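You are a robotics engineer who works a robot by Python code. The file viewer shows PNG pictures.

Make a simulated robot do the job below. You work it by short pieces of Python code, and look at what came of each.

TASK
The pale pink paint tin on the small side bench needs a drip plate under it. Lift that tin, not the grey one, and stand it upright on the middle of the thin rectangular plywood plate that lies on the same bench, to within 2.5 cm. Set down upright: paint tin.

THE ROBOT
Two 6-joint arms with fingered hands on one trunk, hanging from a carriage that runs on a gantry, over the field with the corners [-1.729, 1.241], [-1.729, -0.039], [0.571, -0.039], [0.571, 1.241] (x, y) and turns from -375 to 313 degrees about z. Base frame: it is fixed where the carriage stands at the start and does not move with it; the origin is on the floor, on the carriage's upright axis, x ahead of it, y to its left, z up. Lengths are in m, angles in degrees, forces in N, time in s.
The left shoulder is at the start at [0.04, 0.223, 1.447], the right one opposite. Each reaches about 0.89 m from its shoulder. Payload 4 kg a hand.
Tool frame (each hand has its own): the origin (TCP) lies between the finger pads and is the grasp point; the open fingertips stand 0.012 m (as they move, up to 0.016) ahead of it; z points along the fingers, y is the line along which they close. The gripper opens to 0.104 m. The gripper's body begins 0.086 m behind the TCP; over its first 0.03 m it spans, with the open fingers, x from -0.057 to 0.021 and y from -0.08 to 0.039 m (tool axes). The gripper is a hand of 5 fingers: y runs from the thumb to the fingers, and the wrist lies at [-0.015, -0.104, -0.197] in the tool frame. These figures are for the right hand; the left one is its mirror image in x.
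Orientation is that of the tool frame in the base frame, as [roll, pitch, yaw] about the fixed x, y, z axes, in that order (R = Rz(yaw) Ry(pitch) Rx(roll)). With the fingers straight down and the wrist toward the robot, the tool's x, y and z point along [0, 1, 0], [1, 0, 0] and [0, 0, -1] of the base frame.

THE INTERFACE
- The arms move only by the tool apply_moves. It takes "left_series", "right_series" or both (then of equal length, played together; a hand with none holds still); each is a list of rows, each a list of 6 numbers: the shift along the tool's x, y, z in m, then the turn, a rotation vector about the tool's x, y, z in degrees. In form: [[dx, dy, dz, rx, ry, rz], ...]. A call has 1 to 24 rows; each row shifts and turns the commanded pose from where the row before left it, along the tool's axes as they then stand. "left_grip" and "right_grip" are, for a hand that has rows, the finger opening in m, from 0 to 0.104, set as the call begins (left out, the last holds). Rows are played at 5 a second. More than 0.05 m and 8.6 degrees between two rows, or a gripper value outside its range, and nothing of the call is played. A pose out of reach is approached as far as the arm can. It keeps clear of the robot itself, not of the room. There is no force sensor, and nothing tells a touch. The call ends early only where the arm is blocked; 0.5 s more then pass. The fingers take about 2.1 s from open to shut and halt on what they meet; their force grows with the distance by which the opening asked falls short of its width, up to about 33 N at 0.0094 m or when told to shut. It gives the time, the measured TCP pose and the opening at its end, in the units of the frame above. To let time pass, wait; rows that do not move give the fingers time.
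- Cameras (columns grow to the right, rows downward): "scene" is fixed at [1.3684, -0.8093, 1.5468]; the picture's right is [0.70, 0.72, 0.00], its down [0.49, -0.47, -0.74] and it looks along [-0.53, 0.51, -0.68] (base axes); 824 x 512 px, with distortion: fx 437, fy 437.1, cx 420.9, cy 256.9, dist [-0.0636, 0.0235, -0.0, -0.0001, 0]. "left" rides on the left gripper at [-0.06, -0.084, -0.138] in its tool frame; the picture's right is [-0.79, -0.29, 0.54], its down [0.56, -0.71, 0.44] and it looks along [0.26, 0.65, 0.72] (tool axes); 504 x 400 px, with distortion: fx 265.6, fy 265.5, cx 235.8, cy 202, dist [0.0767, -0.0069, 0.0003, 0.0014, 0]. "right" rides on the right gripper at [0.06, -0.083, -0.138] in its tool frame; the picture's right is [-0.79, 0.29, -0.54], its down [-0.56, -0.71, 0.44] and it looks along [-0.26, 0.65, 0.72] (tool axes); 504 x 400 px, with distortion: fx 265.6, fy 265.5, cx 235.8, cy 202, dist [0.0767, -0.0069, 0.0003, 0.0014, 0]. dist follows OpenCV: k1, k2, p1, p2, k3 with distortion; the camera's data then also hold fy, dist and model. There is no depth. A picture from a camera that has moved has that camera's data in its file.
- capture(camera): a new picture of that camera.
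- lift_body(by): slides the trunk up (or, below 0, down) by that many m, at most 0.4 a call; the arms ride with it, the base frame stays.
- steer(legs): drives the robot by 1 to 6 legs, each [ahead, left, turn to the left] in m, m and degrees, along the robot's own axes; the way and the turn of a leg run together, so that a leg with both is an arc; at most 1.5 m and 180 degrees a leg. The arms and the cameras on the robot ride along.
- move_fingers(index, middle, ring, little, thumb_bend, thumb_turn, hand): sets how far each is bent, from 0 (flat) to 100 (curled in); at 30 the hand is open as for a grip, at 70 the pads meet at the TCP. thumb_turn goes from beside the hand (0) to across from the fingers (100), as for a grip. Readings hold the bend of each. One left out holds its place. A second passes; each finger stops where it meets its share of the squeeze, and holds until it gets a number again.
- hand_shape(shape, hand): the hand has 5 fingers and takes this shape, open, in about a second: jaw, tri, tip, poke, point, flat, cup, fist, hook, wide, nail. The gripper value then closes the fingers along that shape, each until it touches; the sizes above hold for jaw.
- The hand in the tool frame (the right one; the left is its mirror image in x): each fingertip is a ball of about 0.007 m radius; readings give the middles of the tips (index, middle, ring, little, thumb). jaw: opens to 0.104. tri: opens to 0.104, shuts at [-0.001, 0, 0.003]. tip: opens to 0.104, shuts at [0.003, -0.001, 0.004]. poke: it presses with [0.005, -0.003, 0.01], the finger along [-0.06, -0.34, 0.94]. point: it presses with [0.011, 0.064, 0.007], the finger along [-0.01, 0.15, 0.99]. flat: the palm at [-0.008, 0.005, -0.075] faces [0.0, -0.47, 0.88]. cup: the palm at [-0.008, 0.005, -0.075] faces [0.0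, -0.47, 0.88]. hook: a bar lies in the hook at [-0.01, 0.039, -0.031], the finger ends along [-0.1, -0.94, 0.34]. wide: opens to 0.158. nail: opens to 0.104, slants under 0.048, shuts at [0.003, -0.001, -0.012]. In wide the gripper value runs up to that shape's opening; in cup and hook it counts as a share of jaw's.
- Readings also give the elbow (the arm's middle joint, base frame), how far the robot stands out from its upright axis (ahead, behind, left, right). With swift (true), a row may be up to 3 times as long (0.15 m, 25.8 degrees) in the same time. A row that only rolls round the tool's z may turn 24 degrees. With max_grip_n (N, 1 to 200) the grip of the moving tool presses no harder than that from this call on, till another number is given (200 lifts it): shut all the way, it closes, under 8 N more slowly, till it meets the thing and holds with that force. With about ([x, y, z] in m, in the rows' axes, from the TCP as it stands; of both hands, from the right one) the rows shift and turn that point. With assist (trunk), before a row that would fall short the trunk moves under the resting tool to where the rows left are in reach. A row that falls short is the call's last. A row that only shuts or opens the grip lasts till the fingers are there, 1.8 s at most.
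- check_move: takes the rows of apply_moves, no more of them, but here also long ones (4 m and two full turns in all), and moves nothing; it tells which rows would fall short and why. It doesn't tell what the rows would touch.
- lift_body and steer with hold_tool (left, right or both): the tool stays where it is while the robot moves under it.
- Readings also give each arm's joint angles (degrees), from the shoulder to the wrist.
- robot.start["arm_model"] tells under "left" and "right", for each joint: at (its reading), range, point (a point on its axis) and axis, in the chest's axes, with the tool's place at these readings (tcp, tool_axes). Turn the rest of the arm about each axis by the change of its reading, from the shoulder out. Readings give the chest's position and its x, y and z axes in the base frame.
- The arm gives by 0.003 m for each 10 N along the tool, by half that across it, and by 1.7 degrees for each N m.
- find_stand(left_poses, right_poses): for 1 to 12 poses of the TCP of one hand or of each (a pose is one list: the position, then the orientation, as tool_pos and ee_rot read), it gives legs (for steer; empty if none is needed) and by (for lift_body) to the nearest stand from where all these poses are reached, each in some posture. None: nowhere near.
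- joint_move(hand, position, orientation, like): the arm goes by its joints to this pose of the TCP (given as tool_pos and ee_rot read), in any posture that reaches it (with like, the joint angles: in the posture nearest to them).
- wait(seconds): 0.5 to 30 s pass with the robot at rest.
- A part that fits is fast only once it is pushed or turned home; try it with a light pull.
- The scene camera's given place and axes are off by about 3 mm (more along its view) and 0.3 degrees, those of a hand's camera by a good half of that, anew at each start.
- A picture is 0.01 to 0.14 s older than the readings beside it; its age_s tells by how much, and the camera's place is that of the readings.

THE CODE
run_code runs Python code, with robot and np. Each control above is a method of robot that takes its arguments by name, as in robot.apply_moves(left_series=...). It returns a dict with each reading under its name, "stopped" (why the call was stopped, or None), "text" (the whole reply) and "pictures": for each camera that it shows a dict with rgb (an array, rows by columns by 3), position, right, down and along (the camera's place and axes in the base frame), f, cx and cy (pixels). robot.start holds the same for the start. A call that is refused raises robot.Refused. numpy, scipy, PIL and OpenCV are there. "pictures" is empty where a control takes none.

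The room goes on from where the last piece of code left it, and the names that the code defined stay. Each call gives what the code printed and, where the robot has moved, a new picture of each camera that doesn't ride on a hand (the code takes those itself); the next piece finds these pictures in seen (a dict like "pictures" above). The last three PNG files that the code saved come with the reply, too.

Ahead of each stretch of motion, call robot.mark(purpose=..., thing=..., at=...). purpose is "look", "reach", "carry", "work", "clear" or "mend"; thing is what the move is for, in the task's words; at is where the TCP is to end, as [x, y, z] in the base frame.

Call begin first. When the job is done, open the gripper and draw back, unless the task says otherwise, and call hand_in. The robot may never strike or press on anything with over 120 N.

Request:
begin()

```text
The code runs in /workdir/runs/start0.
clock: 0.0
left_tool_pos: [0.592, 0.4251, 1.0252]
left_ee_rot: [179.9, 0.1, 90.1]
left_gripper_width: 0.1038
left_shape: jaw
left_bend: [30.0, 30.0, 30.0, 30.0, 30.0, 98.0]
left_fingertips: [[-0.0107, 0.058, 0.003], [0.0096, 0.0588, 0.0038], [0.031, 0.0587, -0.0005], [0.0552, 0.0543, -0.0174], [0.0002, -0.0593, 0.003]]
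left_joint angles: [21.9, 22.3, 0.0, 84.1, 23.1, -69.5, -2.4]
left_elbow: [0.1871, 0.3547, 1.1636]
right_tool_pos: [0.4164, -0.4775, 1.0402]
right_ee_rot: [180.0, 0.1, 90.0]
right_gripper_width: 0.1038
right_shape: jaw
right_bend: [30.0, 30.0, 30.0, 30.0, 30.0, 98.0]
right_fingertips: [[0.0115, 0.0587, 0.0018], [-0.0105, 0.0592, 0.004], [-0.0313, 0.0584, 0.0003], [-0.0551, 0.0551, -0.0176], [-0.0004, -0.0586, 0.0017]]
right_joint angles: [-27.5, 66.7, 0.0, 115.5, 36.1, -42.2, 36.1]
right_elbow: [0.0059, -0.5377, 1.3136]
trunk travel left (down, up): [-0.62, 0.18]
robot x, y, heading: [0.0004, -0.0022, -0.2]
stands out: [0.669, 0.094, 0.487, 0.616]
chest position: [-0.0002, -0.0008, 1.4468]
chest axes: [[1.0, 0.0, 0.0], [0.0, 1.0, 0.0], [0.0, 0.0, 1.0]]
at 0 s; pictures: scene
```

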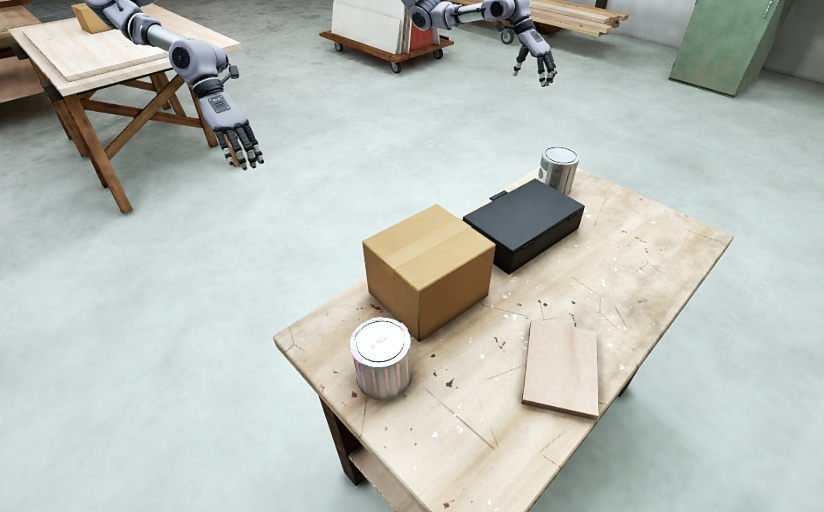

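```python
from PIL import Image
import cv2
print(robot.start.keys())
print(robot.start['arm_model'])
P={}
for c in ['scene','left','right']:
    r=robot.capture(camera=c)
    p=r['pictures'][c]; P[c]=p
    print(c,{k:v for k,v in p.items() if k!='rgb'})
im=Image.fromarray(P['scene']['rgb'])
im.crop((260,120,760,512)).resize((1500,1176),Image.LANCZOS).save('s.png')
Image.fromarray(P['left']['rgb']).resize((1008,800),Image.LANCZOS).save('l.png')
Image.fromarray(P['right']['rgb']).resize((1008,800),Image.LANCZOS).save('r.png')
```

```text
dict_keys(['stopped', 'text', 'clock', 'left_tool_pos', 'left_ee_rot', 'left_gripper_width', 'left_shape', 'left_bend', 'left_fingertips', 'left_joint angles', 'left_elbow', 'right_tool_pos', 'right_ee_rot', 'right_gripper_width', 'right_shape', 'right_bend', 'right_fingertips', 'right_joint angles', 'right_elbow', 'trunk travel left (down, up)', 'robot x, y, heading', 'stands out', 'chest position', 'chest axes', 'pictures', 'arm_model'])
{'left': {'at': [21.87, 22.33, 0.0, 84.15, 23.06, -69.46, -2.37], 'range': [[-66.0, 170.0], [-23.0, 147.0], [0.0, 0.0], [2.0, 144.0], [-164.0, 164.0], [-115.0, 115.0], [-172.0, 172.0]], 'point': [[0.04, 0.1524, 0.0], [0.04, 0.223, 0.0], [0.0756, 0.2622, -0.0886], [0.1867, 0.3537, -0.2841], [0.2889, 0.369, -0.2832], [0.4881, 0.4397, -0.2253], [0.5212, 0.4397, -0.2692]], 'axis': [[0.0, -1.0, 0.0], [0.9281, 0.0, 0.3725], [0.0, 0.0, 0.0], [0.1415, -0.925, -0.3526], [-0.9583, -0.0387, -0.283], [0.033, -0.9991, 0.0249], [-0.6019, 0.0, 0.7985]], 'slides': [False, False, False, False, False, False, False], 'tcp': [0.5926, 0.4247, -0.4225], 'tool_axes': [[0.0, 1.0, 0.0], [1.0, 0.0, 0.0002], [0.0002, 0.0, -1.0]]}, 'right': {'at': [-27.49, 66.7, 0.0, 115.55, 36.12, -42.2, 36.08], 'range': [[-66.0, 170.0], [-23.0,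 147.0], [0.0, 0.0], [2.0, 144.0], [-164.0, 164.0], [-115.0, 115.0], [-172.0, 172.0]], 'point': [[0.04, -0.1523, 0.0], [0.04, -0.223, 0.0], [0.0212, -0.3178, -0.0362], [0.004, -0.539, -0.1347], [0.0975, -0.525, -0.1765], [0.3116, -0.4924, -0.21], [0.3447, -0.4923, -0.254]], 'axis': [[0.0, -1.0, 0.0], [-0.8871, 0.0, 0.4615], [0.0, 0.0, 0.0], [0.4239, -0.3956, 0.8148], [0.8791, 0.396, -0.2651], [0.4708, -0.808, 0.3541], [0.6016, 0.0005, -0.7988]], 'slides': [False, False, False, False, False, False, False], 'tcp': [0.416, -0.4773, -0.4073], 'tool_axes': [[-0.0005, 1.0, 0.0002], [1.0, 0.0005, -0.0002], [-0.0002, 0.0002, -1.0]]}}
scene {'position': array([ 1.3684, -0.8093,  1.5468]), 'right': array([0.6959, 0.7182, 0.    ]), 'down': array([ 0.4856, -0.4705, -0.7367]), 'along': array([-0.5291,  0.5127, -0.6762]), 'f': 437.0, 'cx': 420.9, 'cy': 256.9, 'fy': 437.1, 'dist': array([-0.0636,  0.0235, -0.    , -0.0001,  0.    ]), 'model': 'radial', 'age_s': 0.109}
left {'position': array([0.5084, 0.3644, 1.1655]), 'right': array([-0.2892, -0.788 , -0.5434]), 'down': array([-0.7068,  0.5587, -0.4339]), 'along': array([ 0.6455,  0.2586, -0.7186]), 'f': 265.6, 'cx': 235.8, 'cy': 202.0, 'fy': 265.5, 'dist': array([ 0.0767, -0.0069,  0.0003,  0.0014,  0.    ]), 'model': 'radial', 'age_s': 0.14}
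right {'position': array([ 0.3315, -0.4171,  1.1783]), 'right': array([ 0.2907, -0.7877,  0.5431]), 'down': array([-0.7062, -0.5596, -0.4336]), 'along': array([ 0.6455, -0.2575, -0.719 ]), 'f': 265.6, 'cx': 235.8, 'cy': 202.0, 'fy': 265.5, 'dist': array([ 0.0767, -0.0069,  0.0003,  0.0014,  0.    ]), 'model': 'radial', 'age_s': 0.124}
at 0 s; pictures: s.png, l.png, r.png
```

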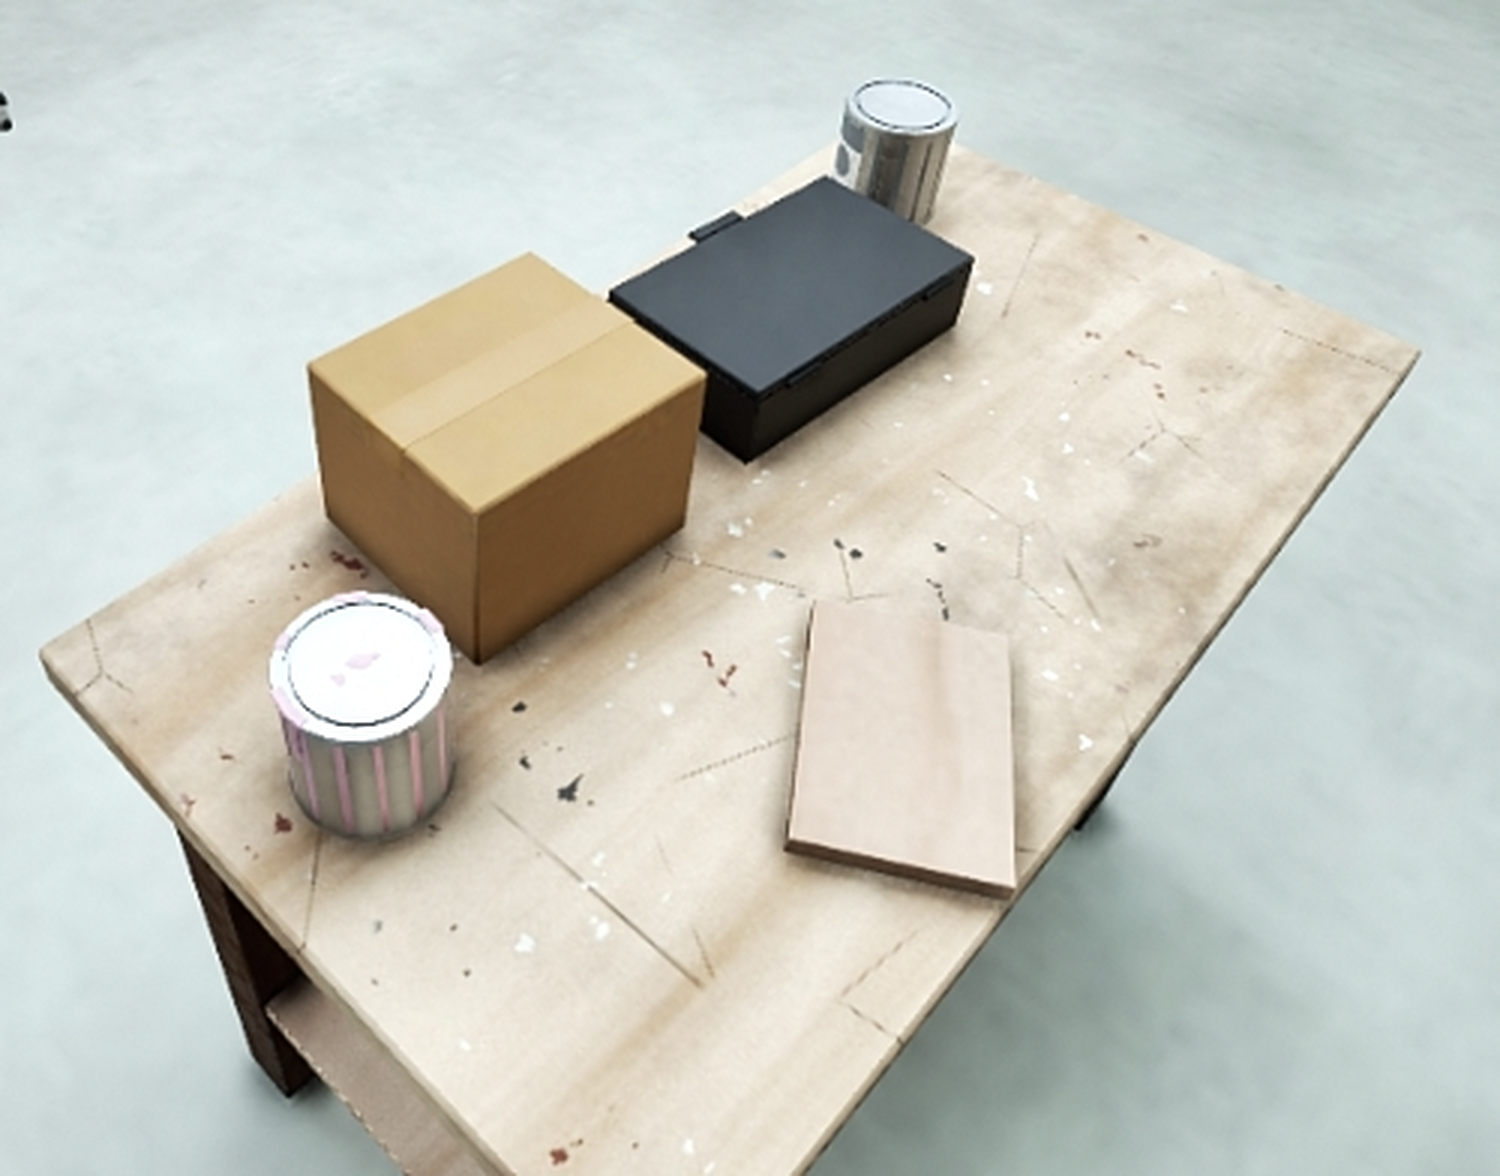

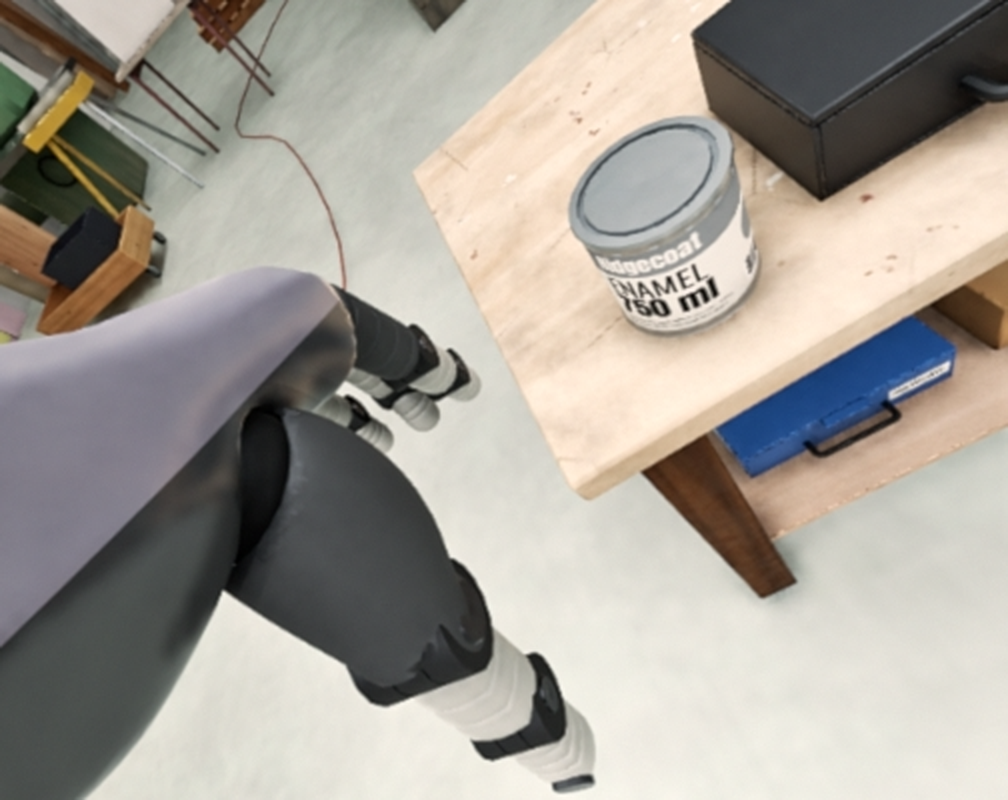

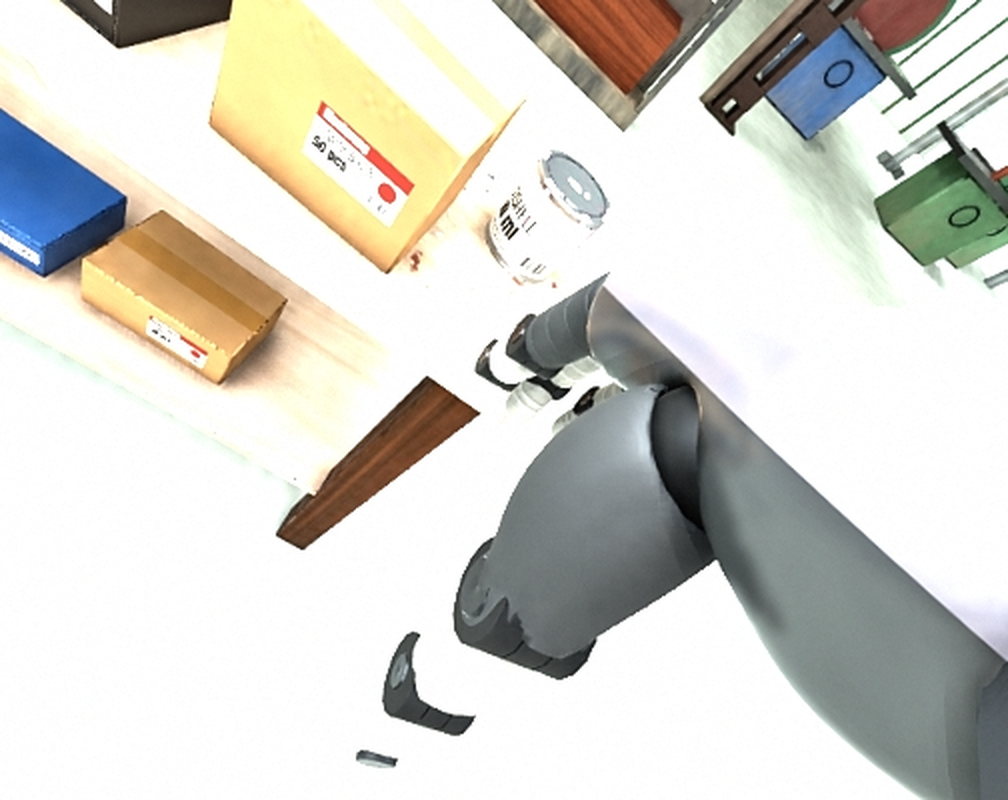

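```python
def K(p): return np.array([[p['f'],0,p['cx']],[0,p['fy'],p['cy']],[0,0,1.]])
def Rc(p): return np.array([p['right'],p['down'],p['along']])
def ray(p,uv):
    n=cv2.undistortPointsIter(np.array([[uv]],float),K(p),np.array(p['dist'],float),None,None,(3,100,1e-9))[0,0]
    d=Rc(p).T@np.array([n[0],n[1],1.]); return np.array(p['position']),d/np.linalg.norm(d)
def proj(p,X):
    X=np.atleast_2d(X); c=(X-p['position'])@Rc(p).T
    return cv2.projectPoints(c,np.zeros(3),np.zeros(3),K(p),np.array(p['dist'],float))[0][:,0]
def onz(p,uv,z):
    o,d=ray(p,uv); return o+d*(z-o[2])/d[2]
def tri(*obs):
    A=np.zeros((3,3));b=np.zeros(3);L=[]
    for p,uv in obs:
        o,d=ray(p,uv);M=np.eye(3)-np.outer(d,d);A+=M;b+=M@o;L.append((o,M))
    X=np.linalg.solve(A,b); return X.round(4),[round(np.linalg.norm(M@(X-o)),4) for o,M in L]
S,Lc,Rr=P['scene'],P['left'],P['right']
def sc(x,y): return (260+(x+.5)/3-.5,120+(y+.5)/3-.5)
def h(x,y): return ((x+.5)/2-.5,(y+.5)/2-.5)
print('table corner',tri((S,sc(1420,350)),(Lc,h(415,172))))
print('grey lid',tri((S,sc(903,104)),(Lc,h(652,182))))
print('black top corner',tri((S,sc(972,258)),(Lc,h(695,37))), tri((S,sc(826,177)),(Lc,h(820,123))))
print('box',tri((S,sc(327,518)),(Rr,h(388,272))))
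print('box top',tri((S,sc(478,512)),(Rr,h(524,101))))
print('pink lid',tri((S,sc(360,666)),(Rr,h(574,188))))
def crop(p,box,s,name):
    Image.fromarray(p['rgb']).crop(box).resize(((box[2]-box[0])*s,(box[3]-box[1])*s),Image.BICUBIC).save(name)
crop(S,(330,300,430,410),10,'s.png'); crop(S,(505,305,615,430),9,'s2.png'); crop(Rr,(220,55,330,165),9,'r.png')
```

```text
table corner (array([1.3172, 0.4505, 0.781 ]), [np.float64(0.006), np.float64(0.006)])
grey lid (array([0.8266, 0.2825, 0.9004]), [np.float64(0.0077), np.float64(0.0077)])
black top corner (array([0.9873, 0.1634, 0.8587]), [np.float64(0.005), np.float64(0.005)]) (array([0.8163, 0.1785, 0.8588]), [np.float64(0.0067), np.float64(0.0067)])
box (array([ 0.7735, -0.4103,  0.7828]), [np.float64(0.004), np.float64(0.004)])
box top (array([ 0.955 , -0.4219,  0.9338]), [np.float64(0.0077), np.float64(0.0077)])
pink lid (array([ 0.9687, -0.5311,  0.8931]), [np.float64(0.0035), np.float64(0.0035)])
at 0 s; pictures: s.png, s2.png, r.png
```

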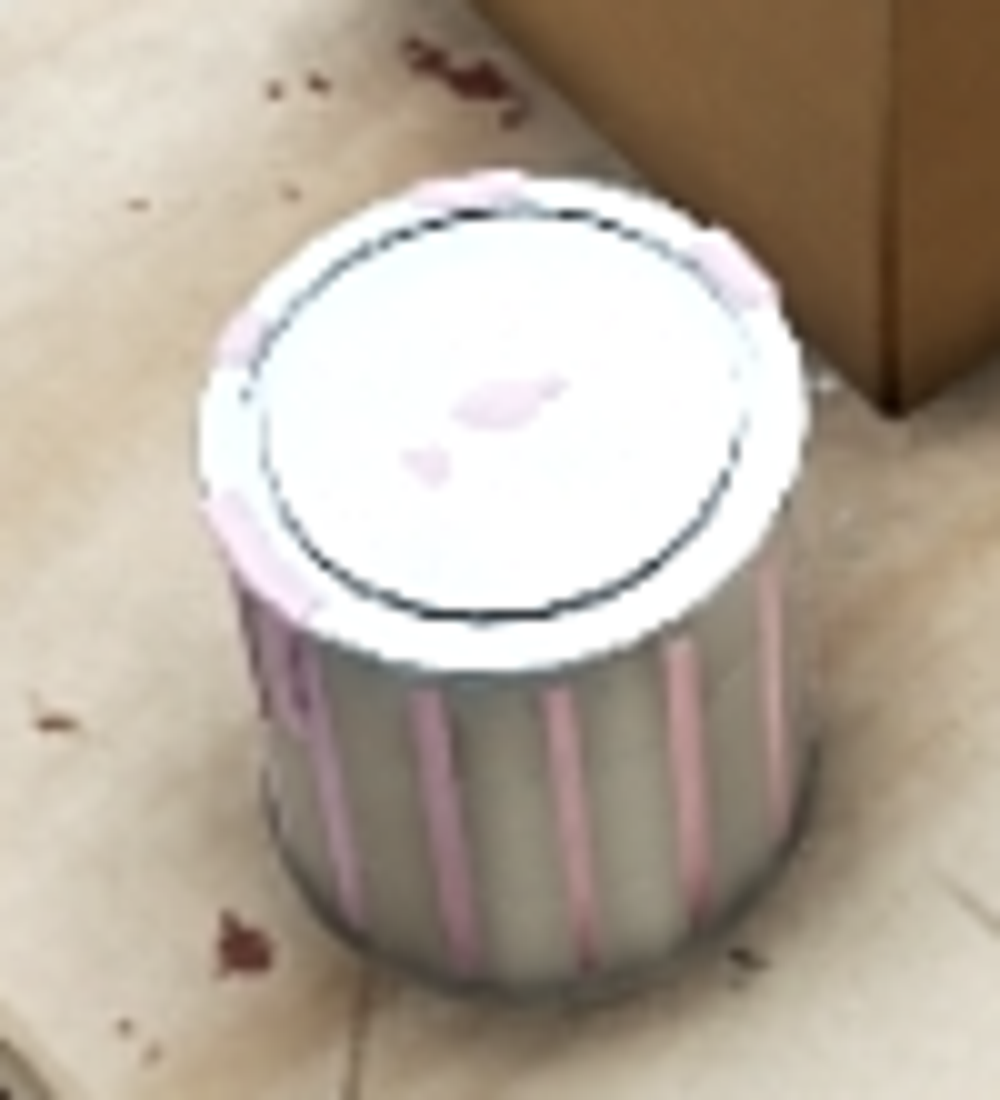

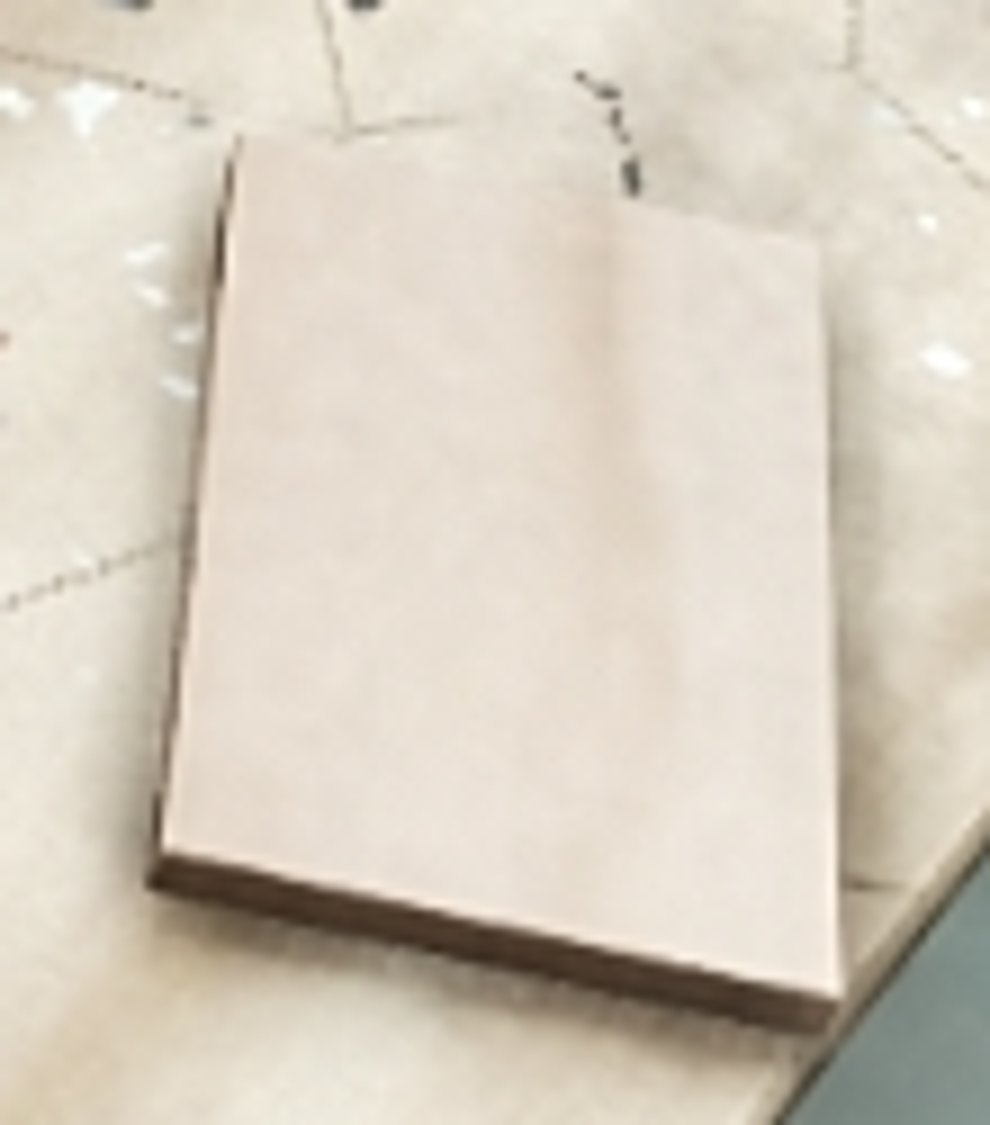

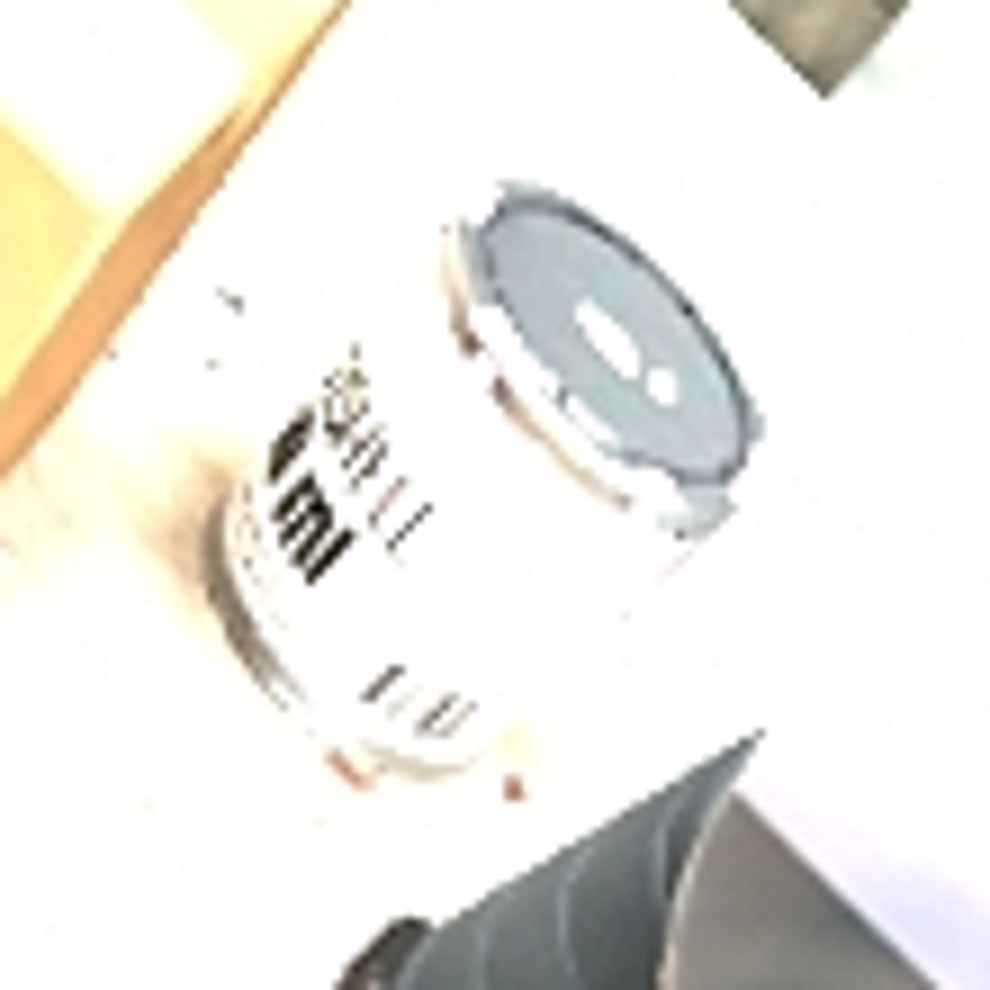

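```python
from scipy.spatial.transform import Rotation as Rot
from scipy.optimize import least_squares
def c1(x,y): return (330+(x+.5)/10-.5,300+(y+.5)/10-.5)
def c2(x,y): return (505+(x+.5)/9-.5,305+(y+.5)/9-.5)
def c3(x,y): return (220+(x+.5)/9-.5,55+(y+.5)/9-.5)
print(tri((S,c1(427,465)),(Rr,c3(662,386))), tri((S,c1(500,405)),(Rr,c3(610,340))))
print(tri((S,c1(243,945)),(Rr,c3(513,787))))
def fitc(pts):
    pts=np.array(pts)[:,:2]
    r=least_squares(lambda q:np.linalg.norm(pts-q[:2],axis=1)-q[2],[*pts.mean(0),.05]); return r.x.round(4),np.abs(r.fun).max().round(4)
top=[(198,440),(225,520),(320,625),(480,672),(640,635),(760,530),(808,400),(780,300),(650,200),(540,178),(400,200),(280,285)]
bot=[(270,810),(320,910),(430,980),(540,1003),(660,970),(770,880),(820,760)]
for z in [.89,.895,.9,.905]: print(z,fitc([onz(S,c1(*u),z) for u in top]))
for z in [.775,.78,.785]: print(z,fitc([onz(S,c1(*u),z) for u in bot]))
pc=[(240,133),(820,243),(842,997),(163,848)]
for z in [.785,.792,.80]:
    Q=np.array([onz(S,c2(*u),z) for u in pc]); print(z,Q.round(4).tolist(),Q.mean(0).round(4),np.linalg.norm(Q-np.roll(Q,1,0),axis=1).round(4))
print(onz(S,c2(147,887),.78),onz(S,c2(828,1035),.78))
st=robot.start
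def Rt(e): return Rot.from_euler('xyz',e,degrees=True).as_matrix()
from PIL import ImageDraw
tiles=[]
for hnd,box in [('right',(195,100,285,190)),('left',(490,15,580,105))]:
    T=np.array(st[hnd+'_tool_pos'])+np.array(st[hnd+'_fingertips'])@Rt(st[hnd+'_ee_rot']).T
    im=Image.fromarray(S['rgb']).crop(box).resize((900,900),Image.BICUBIC); d=ImageDraw.Draw(im)
    for u in proj(S,T):
        x=(u[0]+.5-box[0])*10;y=(u[1]+.5-box[1])*10; d.ellipse((x-5,y-5,x+5,y+5),fill='red')
    im.save(hnd+'t.png')
for u in [(42,652),(1420,350),(310,365),(530,252),(706,372),(478,512)]:
    print(u,onz(S,sc(*u),.78 if u[0] in(42,1420) else .933).round(3))
```

```text
(array([ 0.9688, -0.5485,  0.8966]), [np.float64(0.0035), np.float64(0.0035)]) (array([ 0.968 , -0.5301,  0.8967]), [np.float64(0.0031), np.float64(0.0031)])
(array([ 0.96  , -0.5997,  0.7803]), [np.float64(0.0038), np.float64(0.0038)])
0.89 (array([ 0.9664, -0.524 ,  0.0553]), np.float64(0.0017))
0.895 (array([ 0.9694, -0.5262,  0.0549]), np.float64(0.0016))
0.9 (array([ 0.9725, -0.5284,  0.0545]), np.float64(0.0016))
0.905 (array([ 0.9755, -0.5305,  0.0541]), np.float64(0.0016))
0.775 (array([ 0.9654, -0.5232,  0.0559]), np.float64(0.0009))
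0.78 (array([ 0.968 , -0.525 ,  0.0555]), np.float64(0.0009))
0.785 (array([ 0.9706, -0.5269,  0.0551]), np.float64(0.0009))
0.785 [[1.093, -0.1981, 0.785], [1.2133, -0.1248, 0.785], [1.318, -0.2985, 0.785], [1.1972, -0.3715, 0.785]] [ 1.2053 -0.2482  0.785 ] [0.2023 0.1409 0.2029 0.1411]
0.792 [[1.0955, -0.2037, 0.792], [1.2147, -0.1311, 0.792], [1.3184, -0.3032, 0.792], [1.1988, -0.3755, 0.792]] [ 1.2068 -0.2534  0.792 ] [0.2005 0.1396 0.201  0.1398]
0.8 [[1.0984, -0.2101, 0.8], [1.2163, -0.1383, 0.8], [1.3189, -0.3086, 0.8], [1.2006, -0.3801, 0.8]] [ 1.2085 -0.2593  0.8   ] [0.1984 0.1381 0.1989 0.1383]
[ 1.19917838 -0.37851891  0.78      ] [ 1.31990691 -0.30490408  0.78      ]
(42, 652) [ 0.73  -0.638  0.78 ]
(1420, 350) [1.319 0.463 0.78 ]
(310, 365) [ 0.765 -0.399  0.933]
(530, 252) [ 0.778 -0.186  0.933]
(706, 372) [ 0.969 -0.2    0.933]
(478, 512) [ 0.954 -0.413  0.933]
at 0 s; pictures: rightt.png, leftt.png
```

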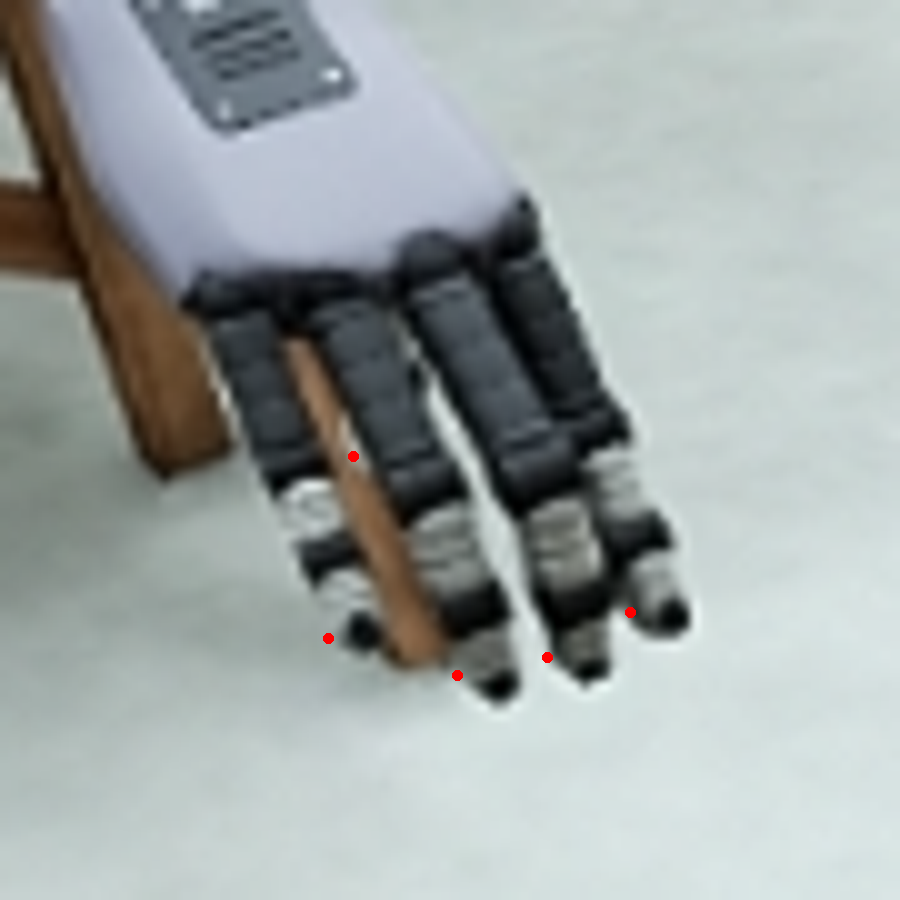

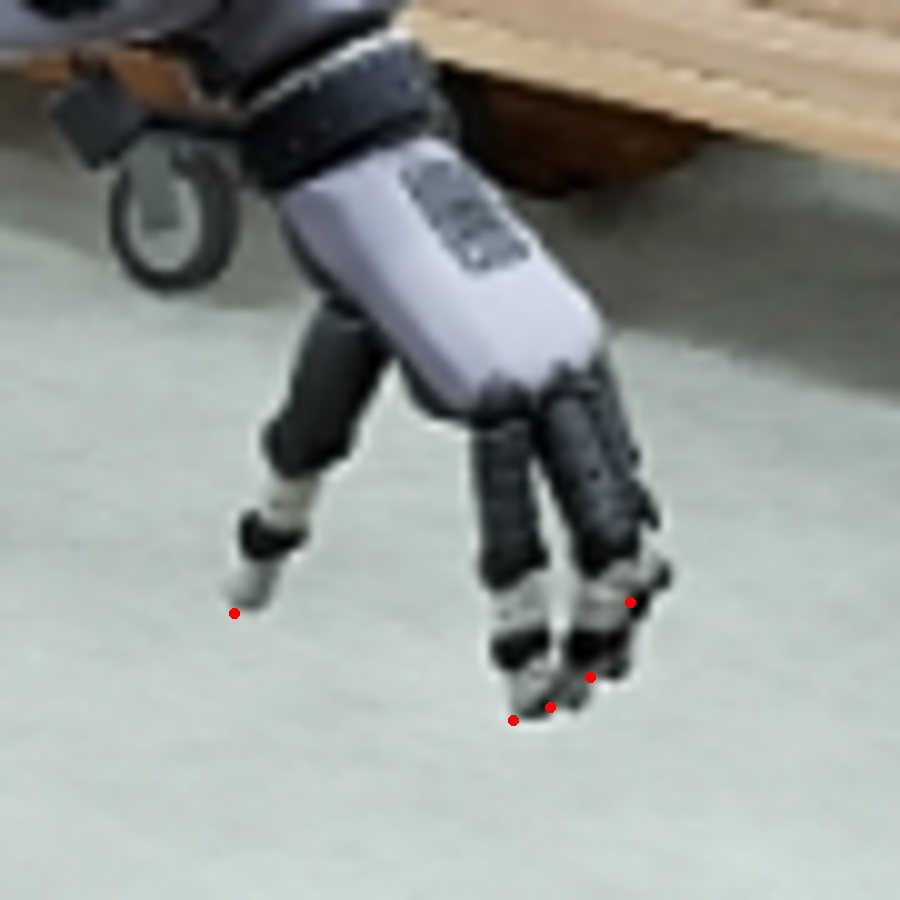

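```python
def adj(p,q):
    p2=dict(p); R=Rot.from_rotvec(np.radians(q[3:6])).as_matrix()
    p2['position']=np.array(p['position'])+q[:3]
    U,_,Vt=np.linalg.svd(Rc(p)); M=U@Vt
    for k,v in zip(['right','down','along'],M): p2[k]=R@v
    return p2
def tipsW(r,hnd): return np.array(r[hnd+'_tool_pos'])+np.array(r[hnd+'_fingertips'])@Rt(r[hnd+'_ee_rot']).T
TR,TL=tipsW(st,'right'),tipsW(st,'left')
def cz(b,x,y): return (b[0]+x/10-.5,b[1]+y/10-.5)
known=[(TR[0],cz((195,100),662,603)),(TR[1],cz((195,100),583,657)),(TR[2],cz((195,100),492,675)),(TR[3],cz((195,100),355,620)),(TL[4],cz((490,15),247,590)),(TL[0],cz((490,15),532,697))]
corr=[('L',sc(1420,350),h(415,172),1),('L',sc(903,104),h(652,182),0),('L',sc(972,258),h(695,37),0),('L',sc(826,177),h(820,123),0),
('R',sc(327,518),h(388,272),1),('R',sc(478,512),h(524,101),0),('R',c1(427,465),c3(662,386),0),('R',c1(500,405),c3(610,340),0),('R',c1(243,945),c3(513,787),1),('R',c1(742,958),None,1)][:-1]
X0=np.array([tri((S,a),(Lc if k=='L' else Rr,b))[0] for k,a,b,_ in corr])
def res(v):
    s=adj(S,v[:6]);l=adj(Lc,v[6:12]);r=adj(Rr,v[12:18]);zt=v[18];X=v[19:].reshape(-1,3)
    o=[v[:3]/.004,v[3:6]/.3,v[6:9]/.002,v[9:12]/.2,v[12:15]/.002,v[15:18]/.2]
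    for W,u in known:o.append((proj(s,W)[0]-u)/.8)
    for (k,a,b,t),x in zip(corr,X):
        o.append((proj(s,x)[0]-a)/.6);o.append((proj(l if k=='L' else r,x)[0]-b)/.6)
        if t:o.append([(x[2]-zt)/.001])
    return np.concatenate(o)
sol=least_squares(res,np.r_[np.zeros(18),.78,X0.ravel()],x_scale='jac');v=sol.x
print(v[:19].round(4),sol.cost);print(v[19:].reshape(-1,3).round(4));print(sol.fun.round(1))
qS=v[:6].copy();S2=adj(S,qS);zt=v[18]
for z in [.893,.897,.901]: print(z,fitc([onz(S2,c1(*u),z) for u in top]))
print(fitc([onz(S2,c1(*u),zt+.001) for u in bot]))
Q=np.array([onz(S2,c2(*u),zt+.012) for u in pc]); print(Q.mean(0).round(4),np.linalg.norm(Q-np.roll(Q,1,0),axis=1).round(4))
print(robot.find_stand(right_poses=[[.966,-.53,.875,180,0,90],[.966,-.53,.96,180,0,90],[1.205,-.257,.887,180,0,90],[1.205,-.257,.98,180,0,90]]))
```

```text
[-1.300e-03 -2.900e-03 -6.000e-04 -2.761e-01  7.180e-02  7.860e-02
  2.400e-03  1.000e-03  1.200e-03  1.680e-02 -1.393e-01 -5.220e-02
 -1.500e-03  8.000e-04  1.500e-03 -4.340e-02 -8.770e-02  7.050e-02
  7.815e-01] 20.334438325361596
[[ 1.315   0.4467  0.781 ]
 [ 0.8262  0.2788  0.898 ]
 [ 0.9878  0.1604  0.8574]
 [ 0.8169  0.1739  0.8565]
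 [ 0.7724 -0.4134  0.782 ]
 [ 0.9532 -0.4243  0.9337]
 [ 0.9685 -0.5518  0.8975]
 [ 0.9675 -0.5334  0.8975]
 [ 0.9598 -0.6034  0.7814]]
[-0.3 -0.7 -0.1 -0.9  0.2  0.3  1.2  0.5  0.6  0.1 -0.7 -0.3 -0.8  0.4
  0.7 -0.2 -0.4  0.4 -0.2 -0.2 -0.7 -1.4 -0.6 -1.3  0.6  1.1  1.3  0.6
  0.7  0.5  0.3 -0.8  0.4 -0.3 -0.4 -1.4  0.6 -0.7 -0.2  0.9 -0.4  0.6
  0.2 -0.9  0.2 -0.4 -0.1  0.6  0.2 -0.1  0.7  0.5 -2.1  1.8 -1.3 -2.4
  0.5 -0.3  0.5  0.7  0.8 -0.4  0.6  1.   0.3 -0.2  0.4  0.4 -0.1]
0.893 (array([ 0.9666, -0.5326,  0.0549]), np.float64(0.0015))
0.897 (array([ 0.9691, -0.5343,  0.0546]), np.float64(0.0015))
0.901 (array([ 0.9715, -0.536 ,  0.0543]), np.float64(0.0015))
(array([ 0.9674, -0.5335,  0.0552]), np.float64(0.0009))
[ 1.2048 -0.2635  0.7935] [0.1988 0.1386 0.1992 0.1389]
{'stopped': None, 'text': 'legs: [[0.525, -0.0355, 0.0]]\nby: -0.1', 'legs': [[0.525, -0.0355, 0.0]], 'by': -0.1, 'pictures': {}}
at 0 s; pictures: scene
```

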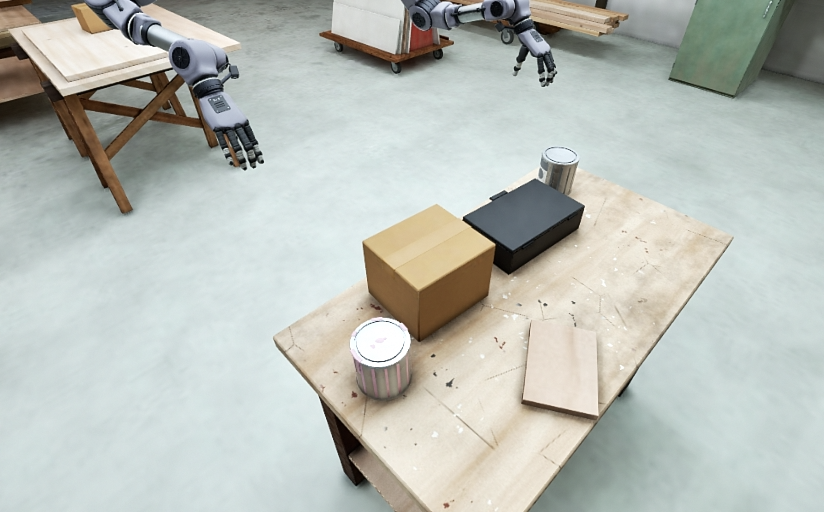

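```python
# rectified profile of the left hand in its tool y-z plane
Rl=Rt(st['left_ee_rot']);pl=np.array(st['left_tool_pos'])
ys=np.arange(-.12,.12,.00025);zs=np.arange(-.17,.04,.00025)
Y,Z=np.meshgrid(ys,zs);W=pl+np.c_[np.full(Y.size,-.008),Y.ravel(),Z.ravel()]@Rl.T
uv=proj(S2,W).reshape(*Y.shape,2).astype(np.float32)
acc=np.mean([robot.capture(camera='scene')['pictures']['scene']['rgb'].astype(float) for i in range(3)],0).astype(np.uint8)
im=cv2.remap(acc,uv[...,0],uv[...,1],cv2.INTER_CUBIC)
for y in np.arange(-.1,.11,.02): cv2.line(im,(int((y+.12)/.00025),0),(int((y+.12)/.00025),2000),(255,0,0),1)
for z in np.arange(-.16,.04,.02): cv2.line(im,(0,int((z+.17)/.00025)),(2000,int((z+.17)/.00025)),(0,0,255),1)
Image.fromarray(im).save('prof.png')
am=st['arm_model']['right']
def fk(q):
    R=np.eye(3);t=np.zeros(3)
    for i in range(7):
        a=np.array(am['axis'][i]);
        if not a.any(): continue
        Ri=Rot.from_rotvec(a/np.linalg.norm(a)*np.radians(q[i]-am['at'][i])).as_matrix();p=np.array(am['point'][i])
        t=R@(p-Ri@p)+t;R=R@Ri
    return R@np.array(am['tcp'])+t,R@np.array(am['tool_axes']).T
def ik(pos,R,chest,q0=None):
    q0=np.array(am['at'] if q0 is None else q0);idx=[0,1,3,4,5,6]
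    def f(x):
        q=q0.copy();q[idx]=x;p,Rq=fk(q);return np.r_[(p+chest-pos)*1000,Rot.from_matrix(Rq@R.T).as_rotvec()*200]
    rg=np.array(am['range'])[idx];s=least_squares(f,q0[idx],bounds=(rg[:,0],rg[:,1]));q=q0.copy();q[idx]=s.x;return q.round(1),round(np.linalg.norm(s.fun),1)
for ch in [(.55,-.03,1.447),(.55,-.03,1.387),(.55,-.03,1.347)]:
  for pos,yaw in [((.968,-.53,.875),90),((.968,-.53,.875),70),((1.205,-.26,.887),90),((1.205,-.26,.887),110),((1.205,-.26,.98),90)]:
    print(ch,pos,yaw,ik(np.array(pos),Rt([180,0,yaw]),np.array(ch)))
```

```text
(0.55, -0.03, 1.447) (0.968, -0.53, 0.875) 90 (array([-10. ,  35.7,   0. ,  86.5,  38.1, -40.2,  -3.2]), np.float64(0.0))
(0.55, -0.03, 1.447) (0.968, -0.53, 0.875) 70 (array([-10.1,  30. ,   0. ,  87.1,  14. , -43. ,  27. ]), np.float64(0.0))
(0.55, -0.03, 1.447) (1.205, -0.26, 0.887) 90 (array([ 32.8,  -4. ,   0. ,  45.2,  -6. , -41.2,   4.3]), np.float64(0.0))
(0.55, -0.03, 1.447) (1.205, -0.26, 0.887) 110 (array([ 35.9,  -0.3,   0. ,  44. ,  16.2, -45.7, -27.7]), np.float64(0.0))
(0.55, -0.03, 1.447) (1.205, -0.26, 0.98) 90 (array([ 30.2,  -4.7,   0. ,  67.1,  -5.4, -60.5,   2.1]), np.float64(0.0))
(0.55, -0.03, 1.387) (0.968, -0.53, 0.875) 90 (array([-15. ,  43.8,   0. ,  97.8,  37.9, -43.9,   7.7]), np.float64(0.0))
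(0.55, -0.03, 1.387) (0.968, -0.53, 0.875) 70 (array([-14. ,  37. ,   0. ,  98.8,  16.6, -50.5,  33.4]), np.float64(0.0))
(0.55, -0.03, 1.387) (1.205, -0.26, 0.887) 90 (array([ 30.3,  -4.5,   0. ,  60.9,  -5.5, -54.3,   2.7]), np.float64(0.0))
(0.55, -0.03, 1.387) (1.205, -0.26, 0.887) 110 (array([ 32.6,  -0.4,   0. ,  60.3,  13.5, -58.4, -23.4]), np.float64(0.0))
(0.55, -0.03, 1.387) (1.205, -0.26, 0.98) 90 (array([ 31.7,  -5.2,   0. ,  75.9,  -5.5, -70.7,   1.3]), np.float64(0.0))
(0.55, -0.03, 1.347) (0.968, -0.53, 0.875) 90 (array([-18.5,  51. ,   0. , 104.1,  38.8, -44.5,  15.7]), np.float64(0.0))
(0.55, -0.03, 1.347) (0.968, -0.53, 0.875) 70 (array([-16.5,  43.2,   0. , 105.6,  19. , -54.2,  38.7]), np.float64(0.0))
(0.55, -0.03, 1.347) (1.205, -0.26, 0.887) 90 (array([ 30.3,  -4.8,   0. ,  68.3,  -5.4, -61.7,   2. ]), np.float64(0.0))
(0.55, -0.03, 1.347) (1.205, -0.26, 0.887) 110 (array([ 32.4,  -0.5,   0. ,  67.9,  12.5, -65.5, -21.5]), np.float64(0.0))
(0.55, -0.03, 1.347) (1.205, -0.26, 0.98) 90 (array([ 33.7,  -5.5,   0. ,  80.2,  -5.6, -77. ,   1. ]), np.float64(0.0))
at 0 s; pictures: prof.png
```

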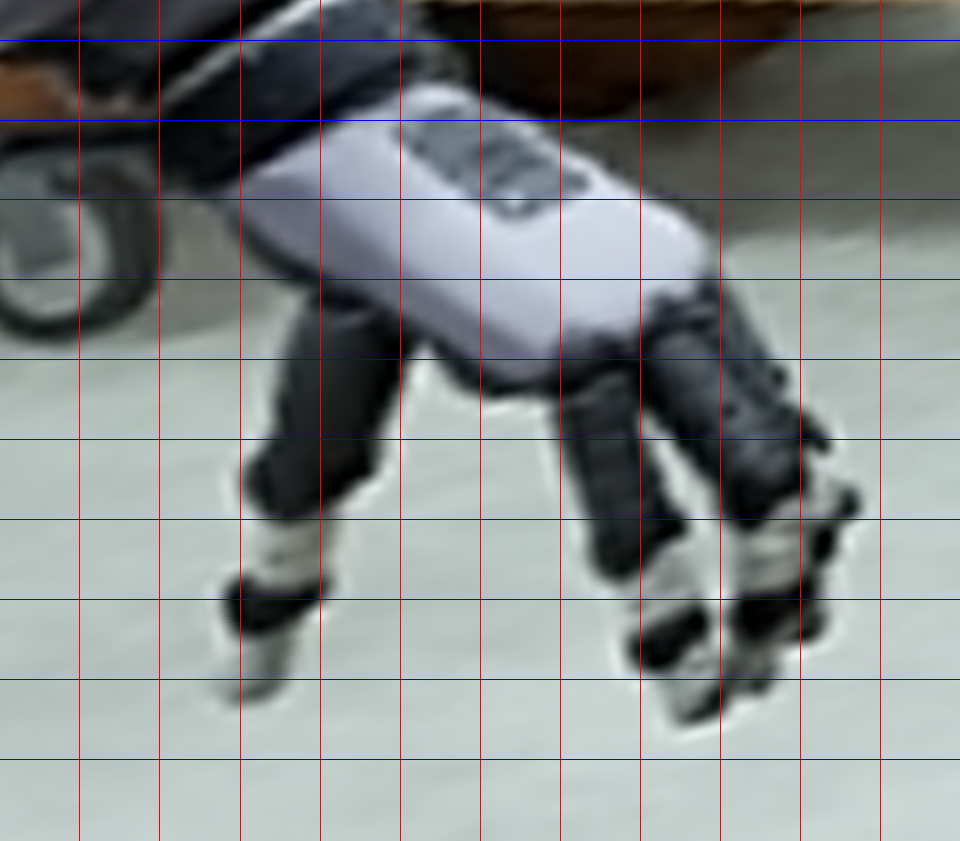

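```python
robot.mark(purpose='reach',thing='pale pink paint tin',at=[0.968,-0.525,0.875])
r=robot.hand_shape(shape='wide',hand='right')
r=robot.steer(legs=[[0.555,-0.03,0]])
print(r['text'])
R1=robot.capture(camera='right')['pictures']['right']
Image.fromarray(R1['rgb']).resize((1260,1000),Image.BICUBIC).save('r.png')
```

```text
clock: 4.3
left_tool_pos: [1.1505, 0.3912, 1.025]
left_ee_rot: [-180.0, 0.0, 89.7]
left_gripper_width: 0.1038
left_shape: jaw
left_bend: [30.0, 30.0, 30.0, 30.0, 30.0, 98.0]
left_fingertips: [[-0.0107, 0.058, 0.003], [0.0096, 0.0588, 0.0038], [0.031, 0.0587, -0.0005], [0.0552, 0.0543, -0.0174], [0.0002, -0.0593, 0.003]]
left_joint angles: [21.9, 22.3, 0.0, 84.1, 23.1, -69.5, -2.4]
left_elbow: [0.7455, 0.3211, 1.1642]
right_tool_pos: [0.9717, -0.5101, 1.0395]
right_ee_rot: [180.0, 0.1, 89.9]
right_gripper_width: 0.1566
right_shape: wide
right_bend: [11.0, 14.0, 11.0, 0.0, 0.0, 96.0]
right_fingertips: [[0.0142, 0.0851, -0.0163], [-0.0098, 0.086, -0.0157], [-0.0343, 0.0858, -0.0194], [-0.0604, 0.0783, -0.0408], [0.0003, -0.0853, -0.0152]]
right_joint angles: [-27.5, 66.7, 0.0, 115.5, 36.1, -42.2, 36.1]
right_elbow: [0.5589, -0.5718, 1.3148]
trunk travel left (down, up): [-0.62, 0.18]
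robot x, y, heading: [0.5595, -0.0309, -0.2]
stands out: [0.668, 0.094, 0.487, 0.616]
chest position: [0.557, -0.0307, 1.4481]
chest axes: [[1.0, -0.0031, -0.0001], [0.0031, 1.0, 0.0001], [0.0001, -0.0001, 1.0]]
at 4 s; pictures: scene, r.png
```

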